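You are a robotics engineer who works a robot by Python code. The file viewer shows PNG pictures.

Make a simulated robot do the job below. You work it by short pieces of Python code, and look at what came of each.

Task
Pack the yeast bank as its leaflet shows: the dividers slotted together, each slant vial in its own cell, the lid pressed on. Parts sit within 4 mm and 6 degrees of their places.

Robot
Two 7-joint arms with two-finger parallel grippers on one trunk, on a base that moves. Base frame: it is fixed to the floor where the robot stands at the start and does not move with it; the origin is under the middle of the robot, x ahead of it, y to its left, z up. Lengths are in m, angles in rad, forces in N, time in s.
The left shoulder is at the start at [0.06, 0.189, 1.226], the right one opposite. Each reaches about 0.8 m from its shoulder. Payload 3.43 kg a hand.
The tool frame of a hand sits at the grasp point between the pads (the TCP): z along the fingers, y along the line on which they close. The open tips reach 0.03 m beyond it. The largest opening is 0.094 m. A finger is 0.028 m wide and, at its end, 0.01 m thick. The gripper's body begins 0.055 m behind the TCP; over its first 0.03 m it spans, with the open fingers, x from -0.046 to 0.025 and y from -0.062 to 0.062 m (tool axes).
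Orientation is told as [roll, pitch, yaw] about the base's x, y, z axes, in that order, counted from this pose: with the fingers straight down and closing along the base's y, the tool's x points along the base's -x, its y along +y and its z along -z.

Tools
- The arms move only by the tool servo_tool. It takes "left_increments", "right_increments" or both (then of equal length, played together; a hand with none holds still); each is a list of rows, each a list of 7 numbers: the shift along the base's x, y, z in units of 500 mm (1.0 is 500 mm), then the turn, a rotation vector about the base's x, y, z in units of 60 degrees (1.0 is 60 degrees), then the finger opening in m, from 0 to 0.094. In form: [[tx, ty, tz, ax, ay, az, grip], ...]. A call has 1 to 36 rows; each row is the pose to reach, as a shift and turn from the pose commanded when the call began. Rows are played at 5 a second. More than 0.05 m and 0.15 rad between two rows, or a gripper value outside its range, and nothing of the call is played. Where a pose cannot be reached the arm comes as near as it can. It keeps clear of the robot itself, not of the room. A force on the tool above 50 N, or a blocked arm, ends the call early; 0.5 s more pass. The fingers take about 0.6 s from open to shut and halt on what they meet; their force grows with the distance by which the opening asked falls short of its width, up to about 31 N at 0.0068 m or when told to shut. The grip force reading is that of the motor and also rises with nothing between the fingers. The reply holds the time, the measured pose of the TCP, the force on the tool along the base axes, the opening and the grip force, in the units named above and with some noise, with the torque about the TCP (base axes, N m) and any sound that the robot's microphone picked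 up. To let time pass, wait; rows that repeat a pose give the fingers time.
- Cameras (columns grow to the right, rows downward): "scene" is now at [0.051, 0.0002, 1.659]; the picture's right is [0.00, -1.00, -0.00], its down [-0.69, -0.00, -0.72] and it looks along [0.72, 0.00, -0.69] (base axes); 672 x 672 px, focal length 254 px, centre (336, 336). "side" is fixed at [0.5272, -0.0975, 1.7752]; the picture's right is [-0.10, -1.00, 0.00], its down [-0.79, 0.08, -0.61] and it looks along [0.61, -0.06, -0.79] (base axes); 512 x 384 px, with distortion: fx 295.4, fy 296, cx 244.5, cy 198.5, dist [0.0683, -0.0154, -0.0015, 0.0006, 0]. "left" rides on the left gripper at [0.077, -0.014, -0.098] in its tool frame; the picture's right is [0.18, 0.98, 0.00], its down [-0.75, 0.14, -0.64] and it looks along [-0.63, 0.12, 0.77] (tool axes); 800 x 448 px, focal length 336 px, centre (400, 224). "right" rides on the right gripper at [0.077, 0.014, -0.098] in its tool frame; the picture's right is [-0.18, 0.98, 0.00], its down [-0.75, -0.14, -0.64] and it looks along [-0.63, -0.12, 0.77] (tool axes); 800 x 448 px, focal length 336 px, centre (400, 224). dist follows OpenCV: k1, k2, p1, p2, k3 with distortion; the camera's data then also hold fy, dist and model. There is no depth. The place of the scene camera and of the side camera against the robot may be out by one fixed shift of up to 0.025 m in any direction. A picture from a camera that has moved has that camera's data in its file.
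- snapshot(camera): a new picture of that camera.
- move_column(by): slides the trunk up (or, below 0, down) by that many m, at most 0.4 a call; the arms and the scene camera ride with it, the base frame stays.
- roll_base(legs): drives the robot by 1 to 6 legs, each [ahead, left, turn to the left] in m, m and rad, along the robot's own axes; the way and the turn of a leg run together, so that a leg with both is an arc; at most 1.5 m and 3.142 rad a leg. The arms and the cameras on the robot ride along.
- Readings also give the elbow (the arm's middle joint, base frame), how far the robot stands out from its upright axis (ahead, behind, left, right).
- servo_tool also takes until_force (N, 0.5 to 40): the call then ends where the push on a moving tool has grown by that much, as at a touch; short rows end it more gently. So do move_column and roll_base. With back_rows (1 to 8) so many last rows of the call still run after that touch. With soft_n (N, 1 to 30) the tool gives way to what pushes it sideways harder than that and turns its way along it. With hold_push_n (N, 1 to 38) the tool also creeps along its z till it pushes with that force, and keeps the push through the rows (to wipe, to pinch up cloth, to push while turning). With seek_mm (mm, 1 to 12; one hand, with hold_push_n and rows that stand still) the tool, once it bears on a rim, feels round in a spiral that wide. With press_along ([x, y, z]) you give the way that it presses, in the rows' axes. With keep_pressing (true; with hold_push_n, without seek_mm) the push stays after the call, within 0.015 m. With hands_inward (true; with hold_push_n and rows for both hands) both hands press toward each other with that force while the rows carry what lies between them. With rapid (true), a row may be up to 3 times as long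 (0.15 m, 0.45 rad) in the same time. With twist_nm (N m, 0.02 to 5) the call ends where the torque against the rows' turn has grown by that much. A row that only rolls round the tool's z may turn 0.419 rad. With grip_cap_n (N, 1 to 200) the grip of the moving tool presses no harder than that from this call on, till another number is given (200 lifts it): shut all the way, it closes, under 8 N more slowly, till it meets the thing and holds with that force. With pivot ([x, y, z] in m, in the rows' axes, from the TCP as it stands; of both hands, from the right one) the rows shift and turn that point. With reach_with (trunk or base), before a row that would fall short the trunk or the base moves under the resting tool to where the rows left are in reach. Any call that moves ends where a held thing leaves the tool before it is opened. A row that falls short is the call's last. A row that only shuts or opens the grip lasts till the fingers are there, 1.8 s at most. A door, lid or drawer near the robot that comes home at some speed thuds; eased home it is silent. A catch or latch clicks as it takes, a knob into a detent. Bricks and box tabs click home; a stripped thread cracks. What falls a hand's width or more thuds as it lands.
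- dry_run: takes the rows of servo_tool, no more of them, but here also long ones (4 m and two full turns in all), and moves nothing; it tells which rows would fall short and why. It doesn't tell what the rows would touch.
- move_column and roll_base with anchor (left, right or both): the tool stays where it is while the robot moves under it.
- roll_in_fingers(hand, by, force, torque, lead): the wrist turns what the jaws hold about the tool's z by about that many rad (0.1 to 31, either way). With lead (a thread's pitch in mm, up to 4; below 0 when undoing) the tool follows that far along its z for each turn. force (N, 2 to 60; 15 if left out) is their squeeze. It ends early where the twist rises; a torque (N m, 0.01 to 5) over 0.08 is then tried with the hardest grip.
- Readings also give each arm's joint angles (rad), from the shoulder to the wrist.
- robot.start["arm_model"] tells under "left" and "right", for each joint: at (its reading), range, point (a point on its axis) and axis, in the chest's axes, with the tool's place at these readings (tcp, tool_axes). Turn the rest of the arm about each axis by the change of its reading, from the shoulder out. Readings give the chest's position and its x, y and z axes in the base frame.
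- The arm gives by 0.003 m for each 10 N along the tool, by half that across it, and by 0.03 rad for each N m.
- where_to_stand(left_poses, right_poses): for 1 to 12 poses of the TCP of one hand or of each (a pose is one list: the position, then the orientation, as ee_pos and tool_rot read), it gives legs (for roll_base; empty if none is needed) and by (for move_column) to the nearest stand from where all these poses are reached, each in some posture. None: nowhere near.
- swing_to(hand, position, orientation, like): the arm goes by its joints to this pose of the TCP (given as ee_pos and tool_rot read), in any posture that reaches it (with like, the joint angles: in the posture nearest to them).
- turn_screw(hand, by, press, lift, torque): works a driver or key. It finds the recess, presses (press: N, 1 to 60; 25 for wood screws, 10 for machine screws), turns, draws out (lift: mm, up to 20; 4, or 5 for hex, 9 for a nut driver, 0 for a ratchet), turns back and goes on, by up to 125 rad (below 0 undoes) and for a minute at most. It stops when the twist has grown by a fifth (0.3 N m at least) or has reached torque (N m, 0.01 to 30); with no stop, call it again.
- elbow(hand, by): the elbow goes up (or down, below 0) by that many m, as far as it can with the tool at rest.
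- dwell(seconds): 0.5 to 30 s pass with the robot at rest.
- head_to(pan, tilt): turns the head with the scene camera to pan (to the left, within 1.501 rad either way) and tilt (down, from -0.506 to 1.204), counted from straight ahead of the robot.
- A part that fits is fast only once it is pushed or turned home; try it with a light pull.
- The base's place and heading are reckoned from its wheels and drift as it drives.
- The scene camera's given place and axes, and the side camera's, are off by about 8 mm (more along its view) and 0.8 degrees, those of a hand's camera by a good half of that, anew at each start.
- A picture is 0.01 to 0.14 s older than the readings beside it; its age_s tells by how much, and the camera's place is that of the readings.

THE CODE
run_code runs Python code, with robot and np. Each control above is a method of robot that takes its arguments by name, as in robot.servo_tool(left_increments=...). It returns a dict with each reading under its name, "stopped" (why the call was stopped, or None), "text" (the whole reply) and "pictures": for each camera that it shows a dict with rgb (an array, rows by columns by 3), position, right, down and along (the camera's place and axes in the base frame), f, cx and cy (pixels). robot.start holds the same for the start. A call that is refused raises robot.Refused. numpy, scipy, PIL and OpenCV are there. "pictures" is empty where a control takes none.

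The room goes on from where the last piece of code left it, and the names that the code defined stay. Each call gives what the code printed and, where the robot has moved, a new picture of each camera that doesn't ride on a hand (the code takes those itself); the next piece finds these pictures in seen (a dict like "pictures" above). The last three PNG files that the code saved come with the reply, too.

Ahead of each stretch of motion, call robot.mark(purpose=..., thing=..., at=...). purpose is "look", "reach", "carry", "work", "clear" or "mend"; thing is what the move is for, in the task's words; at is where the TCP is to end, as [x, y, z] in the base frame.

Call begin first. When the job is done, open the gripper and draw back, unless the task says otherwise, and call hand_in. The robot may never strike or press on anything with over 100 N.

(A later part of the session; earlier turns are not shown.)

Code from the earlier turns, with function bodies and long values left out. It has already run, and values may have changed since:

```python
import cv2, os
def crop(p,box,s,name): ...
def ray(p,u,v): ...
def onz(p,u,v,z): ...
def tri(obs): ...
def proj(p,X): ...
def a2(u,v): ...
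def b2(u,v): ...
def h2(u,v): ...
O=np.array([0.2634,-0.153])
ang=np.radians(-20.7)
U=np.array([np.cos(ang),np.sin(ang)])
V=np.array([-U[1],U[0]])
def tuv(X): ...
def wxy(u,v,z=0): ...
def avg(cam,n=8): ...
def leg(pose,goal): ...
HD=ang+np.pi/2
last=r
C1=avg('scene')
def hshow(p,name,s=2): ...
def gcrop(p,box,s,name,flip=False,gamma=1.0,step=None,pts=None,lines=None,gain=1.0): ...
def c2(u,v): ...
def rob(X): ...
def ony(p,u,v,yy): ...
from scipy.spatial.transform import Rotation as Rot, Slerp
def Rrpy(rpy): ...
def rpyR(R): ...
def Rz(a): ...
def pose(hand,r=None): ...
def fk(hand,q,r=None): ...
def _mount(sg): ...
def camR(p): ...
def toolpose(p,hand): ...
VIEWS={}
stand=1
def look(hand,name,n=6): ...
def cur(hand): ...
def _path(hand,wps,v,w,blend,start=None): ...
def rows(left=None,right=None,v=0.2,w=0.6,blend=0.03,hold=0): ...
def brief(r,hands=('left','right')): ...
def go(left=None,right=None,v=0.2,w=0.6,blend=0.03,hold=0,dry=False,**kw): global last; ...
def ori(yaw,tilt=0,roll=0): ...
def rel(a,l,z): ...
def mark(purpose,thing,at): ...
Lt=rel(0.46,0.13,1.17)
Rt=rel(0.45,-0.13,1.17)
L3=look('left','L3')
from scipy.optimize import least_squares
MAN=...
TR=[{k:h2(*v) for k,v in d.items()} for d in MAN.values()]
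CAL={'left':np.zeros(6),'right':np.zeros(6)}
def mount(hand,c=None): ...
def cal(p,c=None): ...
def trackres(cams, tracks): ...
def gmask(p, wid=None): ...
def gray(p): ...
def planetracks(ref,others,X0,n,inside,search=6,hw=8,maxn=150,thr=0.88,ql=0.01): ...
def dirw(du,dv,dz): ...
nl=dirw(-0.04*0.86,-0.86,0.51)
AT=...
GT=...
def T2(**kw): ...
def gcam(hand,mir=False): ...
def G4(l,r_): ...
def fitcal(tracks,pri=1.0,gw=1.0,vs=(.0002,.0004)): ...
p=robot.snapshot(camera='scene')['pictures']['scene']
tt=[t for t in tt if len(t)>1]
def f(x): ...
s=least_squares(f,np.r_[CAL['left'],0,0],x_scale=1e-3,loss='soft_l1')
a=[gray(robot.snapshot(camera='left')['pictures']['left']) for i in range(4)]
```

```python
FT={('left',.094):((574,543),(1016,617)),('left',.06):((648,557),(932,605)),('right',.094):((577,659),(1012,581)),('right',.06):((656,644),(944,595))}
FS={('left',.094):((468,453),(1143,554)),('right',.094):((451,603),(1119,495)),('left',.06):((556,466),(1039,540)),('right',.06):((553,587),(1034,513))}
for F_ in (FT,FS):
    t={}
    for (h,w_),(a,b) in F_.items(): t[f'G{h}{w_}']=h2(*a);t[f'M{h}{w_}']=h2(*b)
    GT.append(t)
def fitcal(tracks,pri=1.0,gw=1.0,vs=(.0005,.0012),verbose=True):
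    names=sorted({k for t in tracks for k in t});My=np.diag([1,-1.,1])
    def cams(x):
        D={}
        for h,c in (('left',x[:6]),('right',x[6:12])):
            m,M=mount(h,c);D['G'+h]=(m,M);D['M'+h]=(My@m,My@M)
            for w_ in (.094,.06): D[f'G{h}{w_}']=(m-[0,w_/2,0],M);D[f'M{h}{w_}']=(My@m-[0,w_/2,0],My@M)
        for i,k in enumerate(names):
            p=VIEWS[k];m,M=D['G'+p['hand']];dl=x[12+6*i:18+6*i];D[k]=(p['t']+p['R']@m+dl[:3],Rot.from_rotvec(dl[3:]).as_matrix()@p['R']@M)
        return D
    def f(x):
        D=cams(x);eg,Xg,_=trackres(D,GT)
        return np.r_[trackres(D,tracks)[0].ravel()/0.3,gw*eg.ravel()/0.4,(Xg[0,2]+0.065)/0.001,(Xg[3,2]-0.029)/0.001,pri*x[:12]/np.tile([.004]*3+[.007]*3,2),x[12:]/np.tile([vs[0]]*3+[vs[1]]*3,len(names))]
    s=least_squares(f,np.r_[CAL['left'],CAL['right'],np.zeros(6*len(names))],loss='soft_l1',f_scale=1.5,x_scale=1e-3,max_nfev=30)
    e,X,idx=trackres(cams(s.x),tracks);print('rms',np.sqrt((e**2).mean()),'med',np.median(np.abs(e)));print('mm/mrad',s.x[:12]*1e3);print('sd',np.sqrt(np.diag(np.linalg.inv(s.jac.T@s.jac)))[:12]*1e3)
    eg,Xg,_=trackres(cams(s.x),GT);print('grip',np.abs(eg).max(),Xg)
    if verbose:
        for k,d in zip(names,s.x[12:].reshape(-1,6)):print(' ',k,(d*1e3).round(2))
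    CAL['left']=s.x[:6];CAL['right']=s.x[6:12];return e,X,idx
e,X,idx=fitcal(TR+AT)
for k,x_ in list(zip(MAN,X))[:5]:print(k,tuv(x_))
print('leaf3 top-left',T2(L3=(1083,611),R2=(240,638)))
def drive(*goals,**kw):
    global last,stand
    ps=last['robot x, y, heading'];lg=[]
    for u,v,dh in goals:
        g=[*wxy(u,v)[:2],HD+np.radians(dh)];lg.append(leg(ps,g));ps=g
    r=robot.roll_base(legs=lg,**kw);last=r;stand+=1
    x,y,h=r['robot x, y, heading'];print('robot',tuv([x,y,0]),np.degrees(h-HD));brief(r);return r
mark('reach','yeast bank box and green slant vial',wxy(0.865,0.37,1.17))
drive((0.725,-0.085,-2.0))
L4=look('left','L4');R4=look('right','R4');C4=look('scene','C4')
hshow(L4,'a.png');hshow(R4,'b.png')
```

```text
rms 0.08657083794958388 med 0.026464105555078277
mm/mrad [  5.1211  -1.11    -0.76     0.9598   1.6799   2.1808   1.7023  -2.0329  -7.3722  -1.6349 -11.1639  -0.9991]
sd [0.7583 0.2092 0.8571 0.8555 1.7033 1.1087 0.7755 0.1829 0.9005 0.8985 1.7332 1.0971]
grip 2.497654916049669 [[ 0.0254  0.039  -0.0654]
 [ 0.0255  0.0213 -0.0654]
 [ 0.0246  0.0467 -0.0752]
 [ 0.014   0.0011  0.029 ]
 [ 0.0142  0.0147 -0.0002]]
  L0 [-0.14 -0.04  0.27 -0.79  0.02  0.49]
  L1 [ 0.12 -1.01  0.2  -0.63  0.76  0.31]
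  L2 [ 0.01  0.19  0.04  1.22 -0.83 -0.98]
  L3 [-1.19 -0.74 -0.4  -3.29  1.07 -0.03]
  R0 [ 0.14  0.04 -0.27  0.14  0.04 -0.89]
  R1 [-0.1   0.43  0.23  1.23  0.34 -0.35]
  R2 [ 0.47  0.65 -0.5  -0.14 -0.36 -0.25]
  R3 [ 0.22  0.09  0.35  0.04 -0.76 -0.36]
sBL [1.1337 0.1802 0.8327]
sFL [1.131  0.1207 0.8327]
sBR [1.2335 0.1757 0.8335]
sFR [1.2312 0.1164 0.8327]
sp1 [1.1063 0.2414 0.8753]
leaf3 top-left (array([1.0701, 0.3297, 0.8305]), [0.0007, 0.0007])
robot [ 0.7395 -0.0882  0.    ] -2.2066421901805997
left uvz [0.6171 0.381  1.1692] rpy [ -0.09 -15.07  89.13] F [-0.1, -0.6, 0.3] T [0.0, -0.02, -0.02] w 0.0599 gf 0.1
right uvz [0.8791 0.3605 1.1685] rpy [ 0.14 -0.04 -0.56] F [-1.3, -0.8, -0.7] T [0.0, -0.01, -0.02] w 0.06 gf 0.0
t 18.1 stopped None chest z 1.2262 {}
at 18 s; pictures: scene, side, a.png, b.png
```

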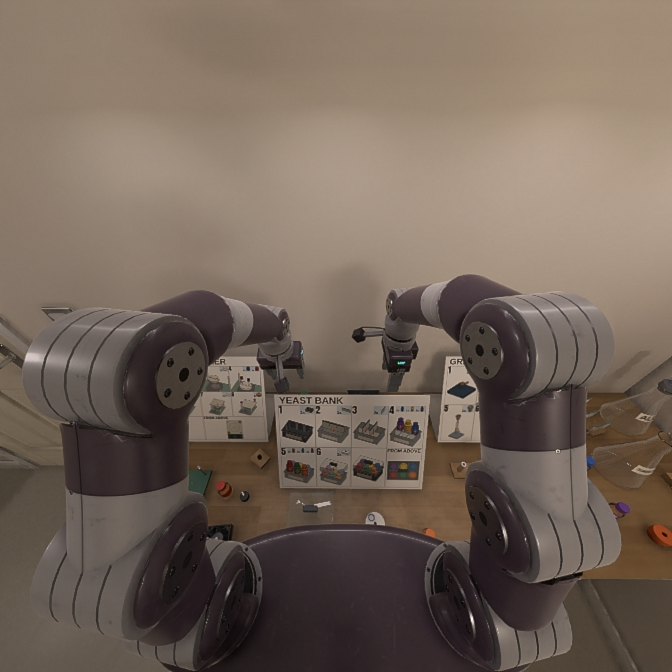

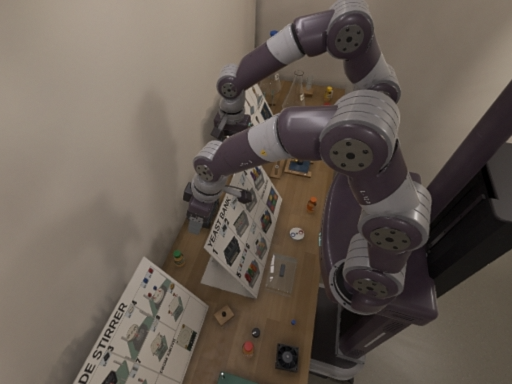

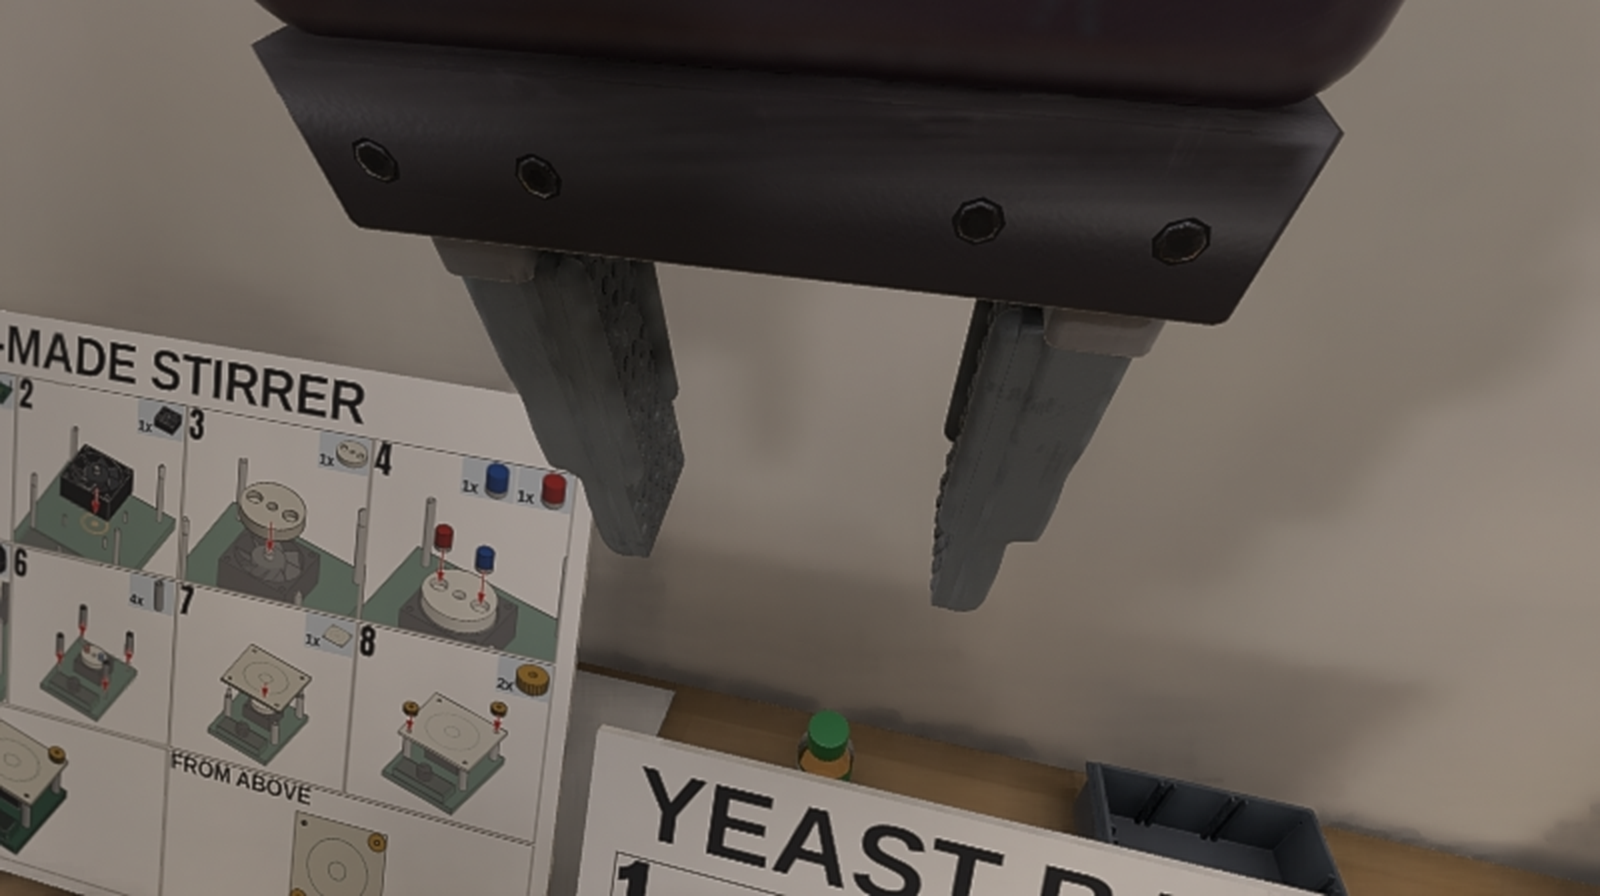

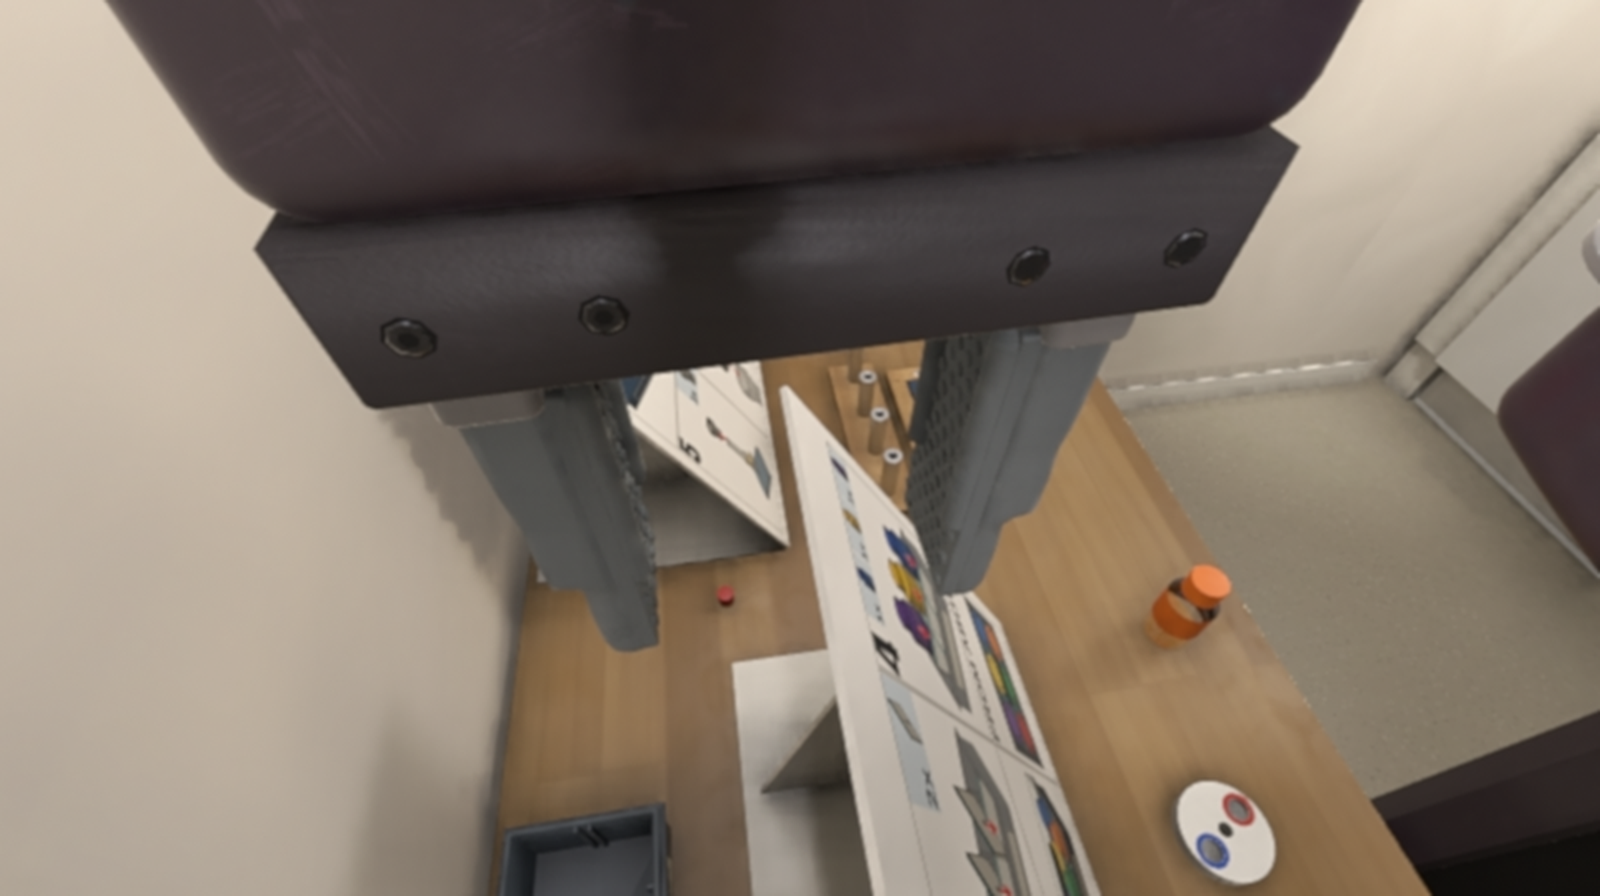

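```python
def Z2(k,uv,z): return tuv(onz(cal(VIEWS[k]),*h2(*uv),z))
print('box BR',T2(L4=(1312,809),R4=(504,830)))
ZT=0.82
print('table back',Z2('L4',(690,685),ZT),Z2('L4',(1060,773),ZT),Z2('L4',(1590,888),ZT),Z2('R4',(528,580),ZT),Z2('R4',(490,880),ZT))
print('table front',Z2('R4',(1100,380),ZT),Z2('R4',(1425,890),ZT))
print('sp',Z2('R4',(893,456),.8753),Z2('R4',(868,377),.8753),'disc',Z2('R4',(1226,830),.831))
print('box',Z2('L4',(1087,762),.862),Z2('L4',(1312,809),.862),Z2('R4',(504,830),.862),Z2('R4',(661,804),.862))
print('green',Z2('L4',(828,729),.887))
for z in (1.07,1.08):print('leaf top',Z2('L4',(600,725),z),Z2('L4',(1330,892),z),Z2('R4',(782,390),z),Z2('R4',(872,892),z))
print('leaf1 foot',Z2('L4',(675,690),ZT+.003),'leaf2 foot',Z2('R4',(732,663),ZT+.003))
print('floor cab',Z2('R4',(1400,395),0))
gcrop(L4,(380,340,700,448),5,'a.png',flip=True,gamma=0.6)
gcrop(R4,(220,330,380,448),8,'b.png',flip=True,gamma=0.7)
S4=look('side','S4');gcrop(S4,(160,50,290,280),6,'c.png',gamma=0.7)
```

```text
box BR (array([0.9082, 0.5169, 0.8667]), [0.0002, 0.0002])
table back [0.5257 0.5576 0.82  ] [0.7834 0.5404 0.82  ] [1.0907 0.5271 0.82  ] [1.0921 0.5305 0.82  ] [0.8956 0.5392 0.82  ]
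table front [ 1.2085 -0.0006  0.82  ] [0.7877 0.0176 0.82  ]
sp [1.1124 0.2412 0.8753] [1.2017 0.2374 0.8753] disc [0.8358 0.1163 0.831 ]
box [0.7857 0.5244 0.862 ] [0.9118 0.5197 0.862 ] [0.9093 0.5187 0.862 ] [0.9056 0.434  0.862 ]
green [0.6286 0.5002 0.887 ]
leaf top [0.5671 0.3739 1.07  ] [0.7537 0.3657 1.07  ] [1.0052 0.3422 1.07  ] [0.8214 0.3516 1.07  ]
leaf top [0.5708 0.3682 1.08  ] [0.7466 0.3605 1.08  ] [0.9952 0.3437 1.08  ] [0.8204 0.3527 1.08  ]
leaf1 foot [0.5172 0.5496 0.823 ] leaf2 foot [0.9953 0.3859 0.823 ]
floor cab [ 1.7346 -1.4258  0.    ]
at 18 s; pictures: a.png, b.png, c.png
```

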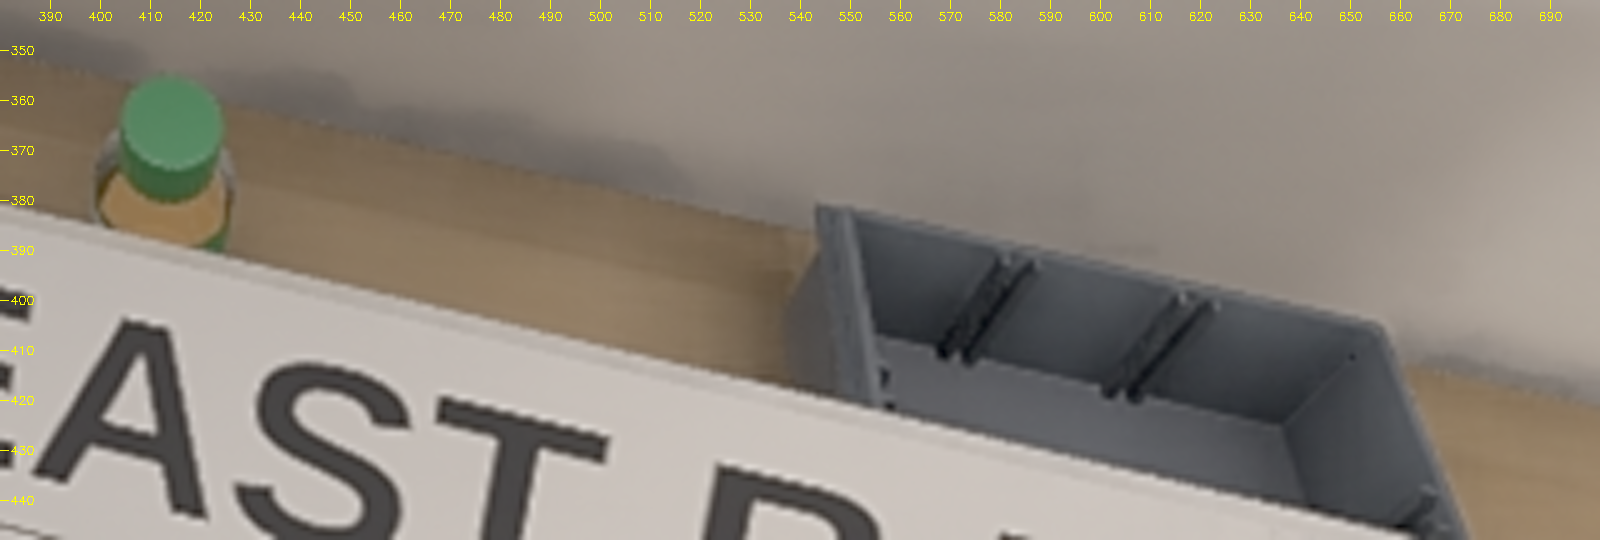

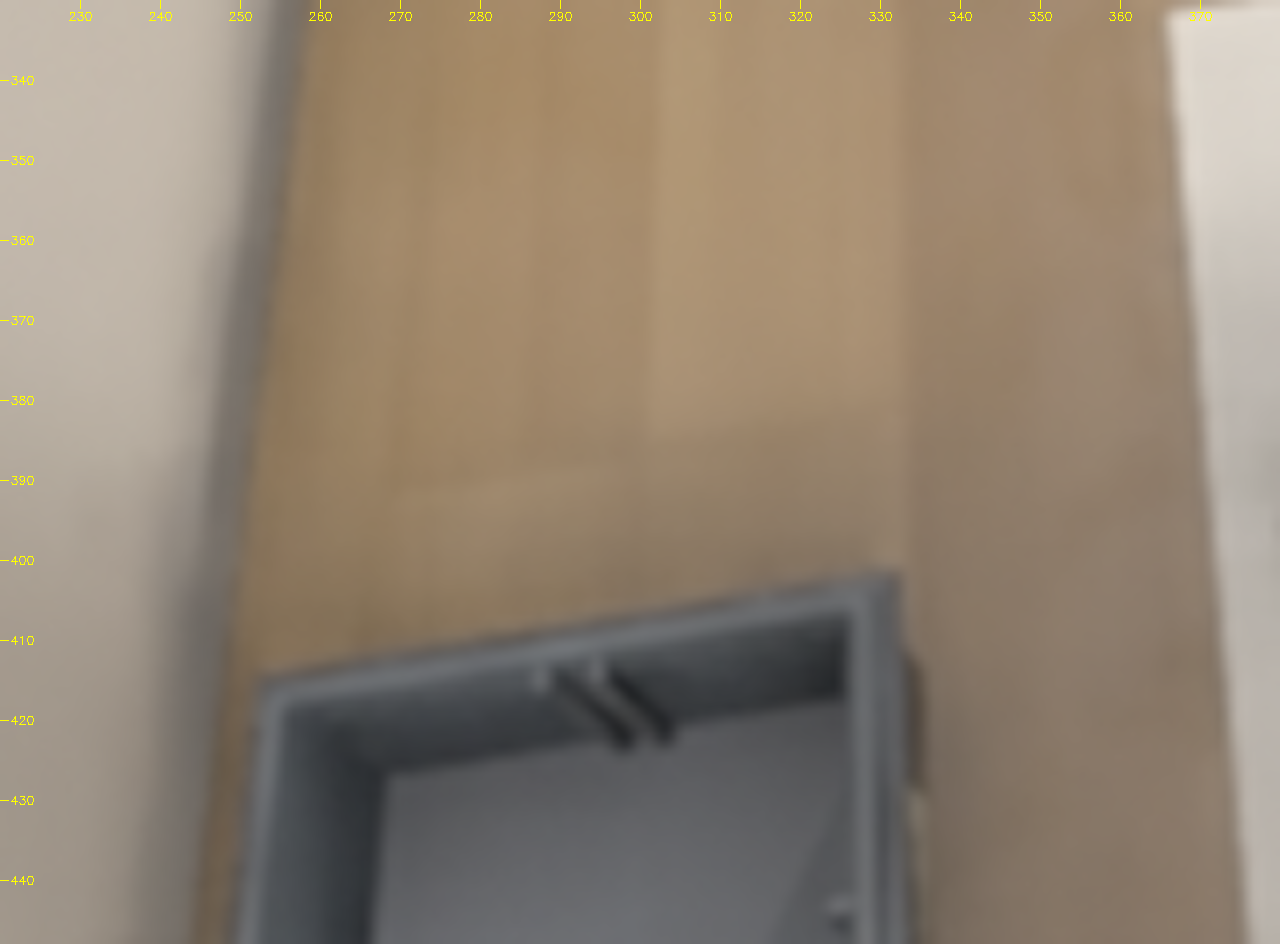

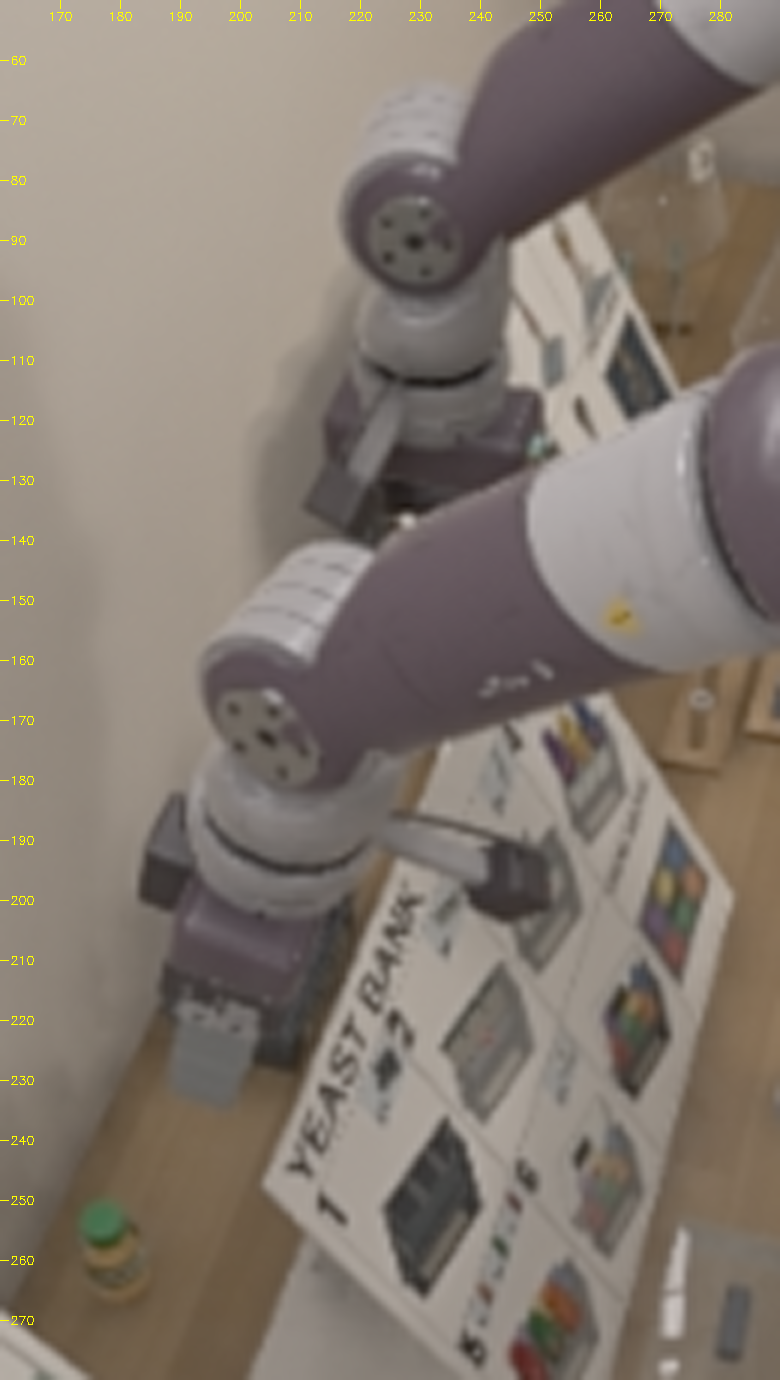

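```python
def reanchor(old,new,dang):
    global O,U,V,ang,HD
    W=wxy(*old)[:2];ang=ang+np.radians(dang);U=np.array([np.cos(ang),np.sin(ang)]);V=np.array([-U[1],U[0]]);O=W-new[0]*U-new[1]*V;HD=ang+np.pi/2
reanchor((0.9,0.0127),(0.9,0.0),-2.6)
def PL(k,uv,axis,val):
    o,d=ray(cal(VIEWS[k]),*h2(*uv));o=tuv(o);d=np.array([d[:2]@U,d[:2]@V,d[2]]);return o+d*(val-o[axis])/d[axis]
print('table back',Z2('L4',(690,685),ZT),Z2('L4',(1060,773),ZT),Z2('R4',(528,580),ZT),Z2('R4',(490,880),ZT))
print('box',Z2('L4',(1087,762),.864),Z2('L4',(1312,809),.864),Z2('R4',(504,830),.864),Z2('R4',(665,803),.864))
print('green',Z2('L4',(828,729),.887))
print('leaf top',Z2('L4',(600,725),1.08),Z2('L4',(1330,892),1.08),Z2('R4',(782,390),1.08),Z2('R4',(872,892),1.08))
s0=Z2('R4',(762,793),.823);print('strut',s0,PL('R4',(835,698),0,s0[0]))
print('leaf1',Z2('L4',(675,690),.823),PL('L4',(595,520),0,0.493),PL('L4',(547,890),0,0.493))
print('sp1',Z2('R4',(893,456),.8753),'disc',Z2('R4',(1226,830),.831),'orange',Z2('R4',(1210,582),.887))
import itertools
def handspheres(hand,w=0.04):
    sg=1 if hand=='left' else -1;S_=[]
    for x,y,z in itertools.product((-.014,.014),(-w/2-.016,w/2+.016),(-.055,-.02,0.0)):S_.append((x,y,z,0))
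    for x,y in itertools.product((-.014,.014),(-w/2-.011,w/2+.011)):S_.append((x,y,.03,0))
    for x,y,z in itertools.product((-.025,.025),(-.052,0,.052),(-.105,-.08,-.055)):S_.append((x,y,z,0))
    for y,z in itertools.product((-.025,.025),(-.115,-.07)):S_.append((-.047,y,z,0))
    for z in (-.12,-.15,-.175):S_.append((0,0,z,.036))
    S_.append((0,0,-.205,.042));S_.append((.087,-.016*sg,-.111,.024));S_.append((.06,-.008*sg,-.125,.015))
    return np.array(S_)
def tuvs(W): W=np.atleast_2d(W);return np.c_[(W[:,:2]-O)@U,(W[:,:2]-O)@V,W[:,2]]
def segd(Y,u0,u1,a,b):
    a=np.array(a);b=np.array(b);t=np.clip((Y[:,1:]-a)@(b-a)/((b-a)@(b-a)),0,1)
    return np.hypot(np.linalg.norm(Y[:,1:]-a-t[:,None]*(b-a),axis=1),np.maximum(0,np.maximum(u0-Y[:,0],Y[:,0]-u1)))
def clear(hand,uvz,R,w=0.04):
    S_=handspheres(hand,w);Y=tuvs(wxy(*uvz)+S_[:,:3]@R.T)
    return dict(wall=(0.53-Y[:,1]-S_[:,3]).min(),l2=(segd(Y,.552,.983,(.18,.82),(.339,1.082))-S_[:,3]).min(),strut=(segd(Y,.61,.63,(.355,.82),(.30,1.02))-S_[:,3]).min(),l1=(segd(Y,0,.495,(.30,.82),(.49,1.13))-S_[:,3]).min())
for yaw in (60,75,90,105,120,135,150):
    for tilt in (8,12,16,22):
        R=ori(yaw,tilt);g=tuv(wxy(.607,.475,.881)-R[:,2]*0.02)
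        c0=clear('left',g,R);worst=[]
        for z in np.arange(0.92,1.14,0.02):
            worst.append(max((min(clear('left',(g[0]+du,v,z),R).values()),v) for v in np.arange(.42,.5,.005) for du in (0,0.02)))
        print(yaw,tilt,'grasp',{k:round(x,3) for k,x in c0.items()},'pass',np.round(min(worst),3))
```

```text
table back [0.5013 0.5273 0.82  ] [0.7596 0.5219 0.82  ] [1.0684 0.526  0.82  ] [0.8717 0.5258 0.82  ]
box [0.7619 0.5047 0.864 ] [0.8873 0.5056 0.864 ] [0.8859 0.5052 0.864 ] [0.8862 0.4186 0.864 ]
green [0.6068 0.4747 0.887 ]
leaf top [0.555  0.3402 1.08  ] [0.731  0.3405 1.08  ] [0.9801 0.335  1.08  ] [0.8051 0.336  1.08  ]
strut [0.8931 0.3658 0.823 ] [0.8931 0.325  0.9658]
leaf1 [0.4933 0.519  0.823 ] [0.493  0.4544 1.0391] [0.493  0.3622 0.8888]
sp1 [1.1019 0.2379 0.8753] disc [0.8312 0.1006 0.831 ] orange [0.9581 0.0645 0.887 ]
60 8 grasp {'wall': np.float64(0.013), 'l2': np.float64(0.051), 'strut': np.float64(0.056), 'l1': np.float64(0.055)} pass [0.011 0.47 ]
60 12 grasp {'wall': np.float64(0.019), 'l2': np.float64(0.049), 'strut': np.float64(0.051), 'l1': np.float64(0.052)} pass [0.011 0.475]
60 16 grasp {'wall': np.float64(0.025), 'l2': np.float64(0.042), 'strut': np.float64(0.047), 'l1': np.float64(0.049)} pass [0.01 0.48]
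60 22 grasp {'wall': np.float64(0.025), 'l2': np.float64(0.021), 'strut': np.float64(0.043), 'l1': np.float64(0.045)} pass [0.009 0.485]
75 8 grasp {'wall': np.float64(0.016), 'l2': np.float64(0.046), 'strut': np.float64(0.04), 'l1': np.float64(0.06)} pass [0.01  0.475]
75 12 grasp {'wall': np.float64(0.022), 'l2': np.float64(0.043), 'strut': np.float64(0.031), 'l1': np.float64(0.055)} pass [0.009 0.48 ]
75 16 grasp {'wall': np.float64(0.029), 'l2': np.float64(0.036), 'strut': np.float64(0.023), 'l1': np.float64(0.051)} pass [0.009 0.49 ]
75 22 grasp {'wall': np.float64(0.031), 'l2': np.float64(0.013), 'strut': np.float64(0.013), 'l1': np.float64(0.046)} pass [0.007 0.49 ]
90 8 grasp {'wall': np.float64(0.021), 'l2': np.float64(0.046), 'strut': np.float64(0.038), 'l1': np.float64(0.063)} pass [0.013 0.48 ]
90 12 grasp {'wall': np.float64(0.028), 'l2': np.float64(0.043), 'strut': np.float64(0.029), 'l1': np.float64(0.061)} pass [0.014 0.485]
90 16 grasp {'wall': np.float64(0.035), 'l2': np.float64(0.034), 'strut': np.float64(0.019), 'l1': np.float64(0.061)} pass [0.013 0.49 ]
90 22 grasp {'wall': np.float64(0.038), 'l2': np.float64(0.01), 'strut': np.float64(0.006), 'l1': np.float64(0.06)} pass [0.011 0.495]
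105 8 grasp {'wall': np.float64(0.016), 'l2': np.float64(0.053), 'strut': np.float64(0.049), 'l1': np.float64(0.073)} pass [0.013 0.47 ]
105 12 grasp {'wall': np.float64(0.022), 'l2': np.float64(0.05), 'strut': np.float64(0.04), 'l1': np.float64(0.073)} pass [0.013 0.48 ]
105 16 grasp {'wall': np.float64(0.029), 'l2': np.float64(0.036), 'strut': np.float64(0.032), 'l1': np.float64(0.071)} pass [0.014 0.485]
105 22 grasp {'wall': np.float64(0.031), 'l2': np.float64(0.013), 'strut': np.float64(0.023), 'l1': np.float64(0.071)} pass [0.009 0.485]
120 8 grasp {'wall': np.float64(0.013), 'l2': np.float64(0.065), 'strut': np.float64(0.07), 'l1': np.float64(0.072)} pass [0.021 0.465]
120 12 grasp {'wall': np.float64(0.019), 'l2': np.float64(0.055), 'strut': np.float64(0.064), 'l1': np.float64(0.073)} pass [0.02 0.47]
120 16 grasp {'wall': np.float64(0.025), 'l2': np.float64(0.042), 'strut': np.float64(0.06), 'l1': np.float64(0.075)} pass [0.02  0.475]
120 22 grasp {'wall': np.float64(0.025), 'l2': np.float64(0.021), 'strut': np.float64(0.054), 'l1': np.float64(0.08)} pass [0.015 0.475]
135 8 grasp {'wall': np.float64(0.008), 'l2': np.float64(0.074), 'strut': np.float64(0.092), 'l1': np.float64(0.074)} pass [0.027 0.45 ]
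135 12 grasp {'wall': np.float64(0.012), 'l2': np.float64(0.063), 'strut': np.float64(0.088), 'l1': np.float64(0.079)} pass [0.028 0.455]
135 16 grasp {'wall': np.float64(0.016), 'l2': np.float64(0.051), 'strut': np.float64(0.084), 'l1': np.float64(0.083)} pass [0.027 0.46 ]
135 22 grasp {'wall': np.float64(0.021), 'l2': np.float64(0.035), 'strut': np.float64(0.077), 'l1': np.float64(0.089)} pass [0.026 0.465]
150 8 grasp {'wall': np.float64(0.003), 'l2': np.float64(0.08), 'strut': np.float64(0.09), 'l1': np.float64(0.081)} pass [0.036 0.44 ]
150 12 grasp {'wall': np.float64(0.006), 'l2': np.float64(0.072), 'strut': np.float64(0.087), 'l1': np.float64(0.087)} pass [0.033 0.445]
150 16 grasp {'wall': np.float64(0.008), 'l2': np.float64(0.064), 'strut': np.float64(0.084), 'l1': np.float64(0.092)} pass [0.035 0.445]
150 22 grasp {'wall': np.float64(0.012), 'l2': np.float64(0.052), 'strut': np.float64(0.08), 'l1': np.float64(0.097)} pass [0.034 0.45 ]
at 18 s; pictures: none, as the robot has not moved
```

```python
RG=ori(125,15)
mark('reach','green slant vial',wxy(.607,.475,.881)-RG[:,2]*0.02)
wp=[(wxy(.61,.45,1.15),RG,0.045),(wxy(.61,.46,1.055),RG,0.045)]
go(left=wp+[(wxy(.61,.47,.90),RG,0.045)],dry=True)
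go(left=wp,v=0.15)
L5=look('left','L5');S5=look('side','S5')
hshow(L5,'a.png');gcrop(S5,(140,130,290,300),7,'b.png',gamma=0.7)
print(tuvs(fk('left',last['left_joint angles'])[0]))
```

```text
14 rows every row is in reach
left uvz [0.611  0.458  1.0549] rpy [ -0.01 -15.12 125.18] F [0.0, -0.4, 0.5] T [0.01, -0.01, 0.01] w 0.0458 gf 0.0
t 20.6 stopped None chest z 1.2265 {"left joints allow a turn about the tool's z of": [4.014, -1.92]}
[[ 0.551  -0.0482  1.1269]
 [ 0.551  -0.0482  1.2269]
 [ 0.5703  0.0482  1.3516]
 [ 0.5995  0.1945  1.416 ]
 [ 0.6166  0.2795  1.3817]
 [ 0.6428  0.4104  1.2551]
 [ 0.6323  0.4253  1.1875]
 [ 0.6123  0.4539  1.0572]]
at 21 s; pictures: scene, side, a.png, b.png
```

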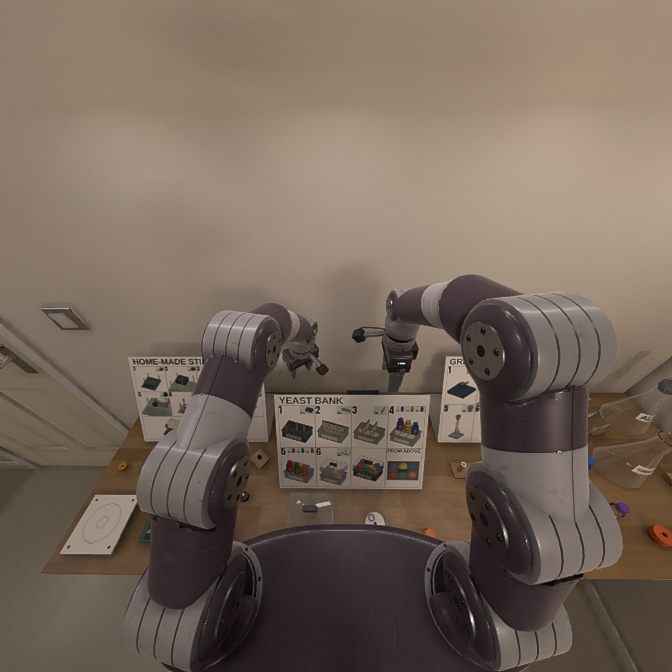

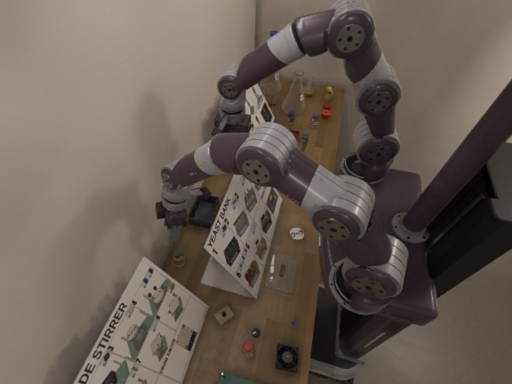

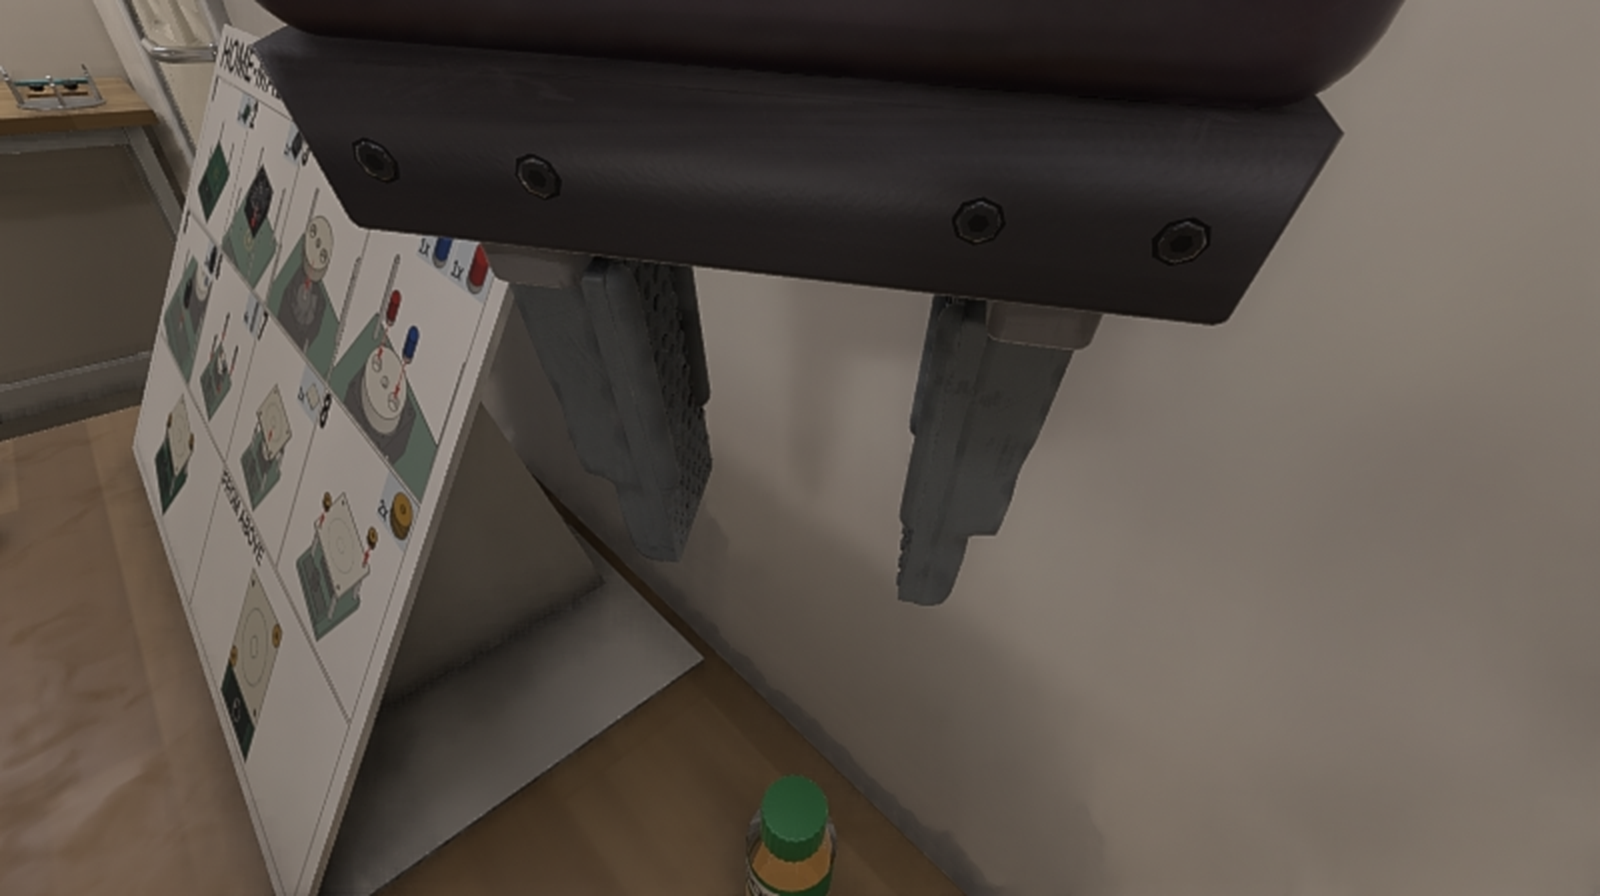

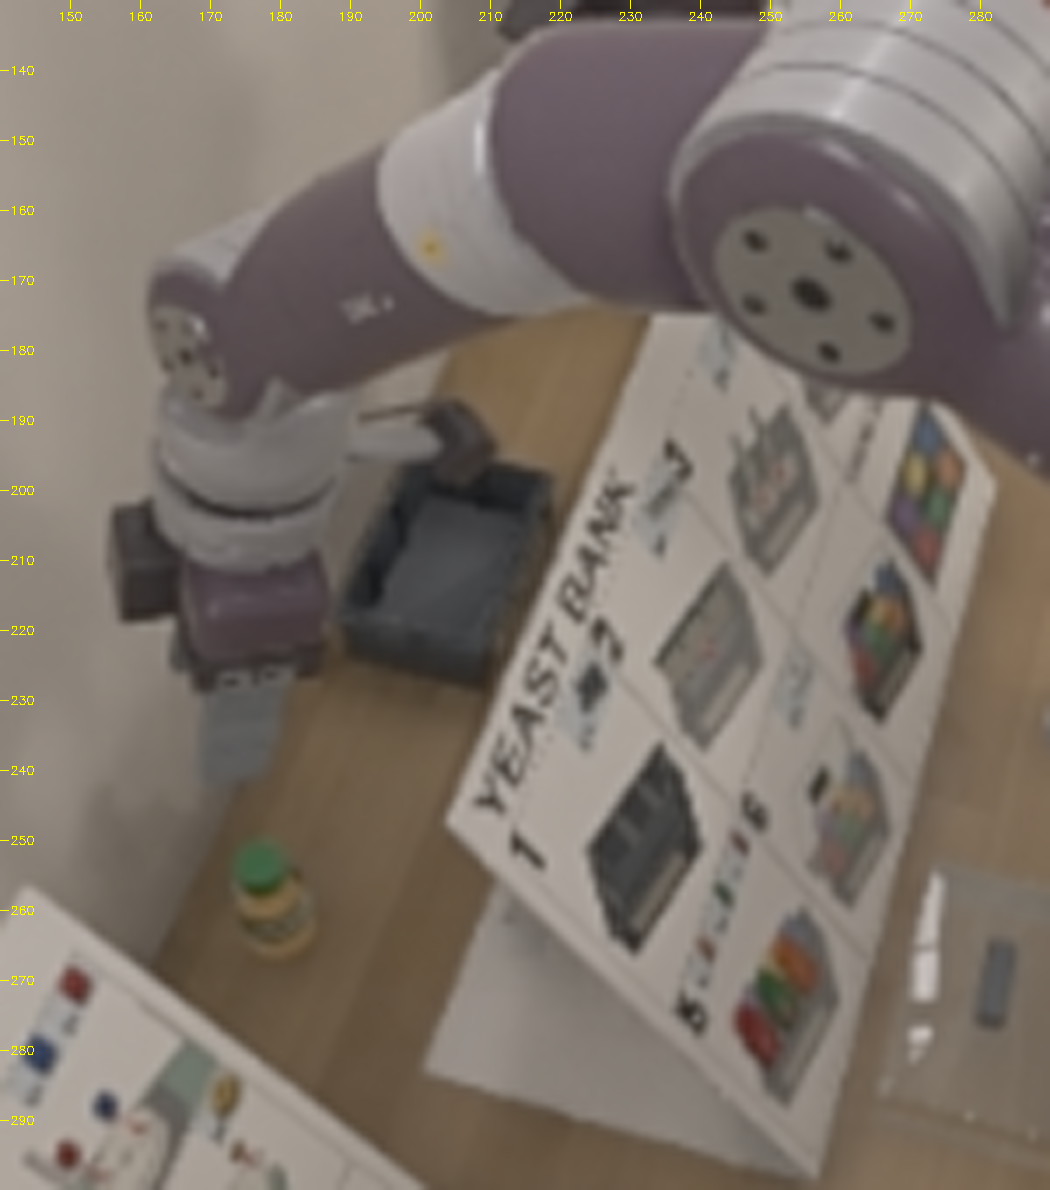

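```python
g,e=T2(L4=(828,729),L5=(795,807));print('green top',g,e,'foot',T2(L4=(675,690),L5=(704,659)))
tg=tuv(wxy(g[0],g[1],g[2]+0.022)-RG[:,2]*0.023);print(tg)
for z in (1.03,1.0,0.97):print(clear('left',(.611,.465,z),RG))
go(left=[(wxy(.611,.465,1.02),RG),(wxy(*tg),RG,0.042)],v=0.12)
L6=look('left','L6')
hshow(L6,'a.png');gcrop(L6,(330,220,470,400),6,'b.png',flip=True,gamma=0.7)
print(tuvs(fk('left',last['left_joint angles'])[0]))
```

```text
green top [0.6072 0.4707 0.8929] [0.0003, 0.0003] foot (array([0.4946, 0.5165, 0.8249]), [0.0012, 0.0012])
[0.6106 0.4658 0.9371]
{'wall': np.float64(0.027053690673155995), 'l2': np.float64(0.029867203697534053), 'strut': np.float64(0.11426111943688719), 'l1': np.float64(0.0702547971684346)}
{'wall': np.float64(0.027053690673155995), 'l2': np.float64(0.018891083531913593), 'strut': np.float64(0.09572512919304427), 'l1': np.float64(0.06778597412596019)}
{'wall': np.float64(0.027053690673155995), 'l2': np.float64(0.02675763534831988), 'strut': np.float64(0.08254612134020223), 'l1': np.float64(0.068888809244535)}
left uvz [0.6117 0.4654 0.9365] rpy [  0.01 -15.08 124.64] F [-1.0, 0.0, 0.4] T [-0.02, 0.0, 0.01] w 0.0427 gf 0.1
t 22.4 stopped None chest z 1.2265 {"left joints allow a turn about the tool's z of": [4.189, -1.92]}
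[[ 0.551  -0.0481  1.1269]
 [ 0.551  -0.0481  1.2269]
 [ 0.5749  0.076   1.323 ]
 [ 0.6055  0.2351  1.336 ]
 [ 0.6205  0.3126  1.2864]
 [ 0.641   0.4189  1.1377]
 [ 0.6308  0.4338  1.0701]
 [ 0.6112  0.4625  0.9396]]
at 22 s; pictures: scene, side, a.png, b.png
```

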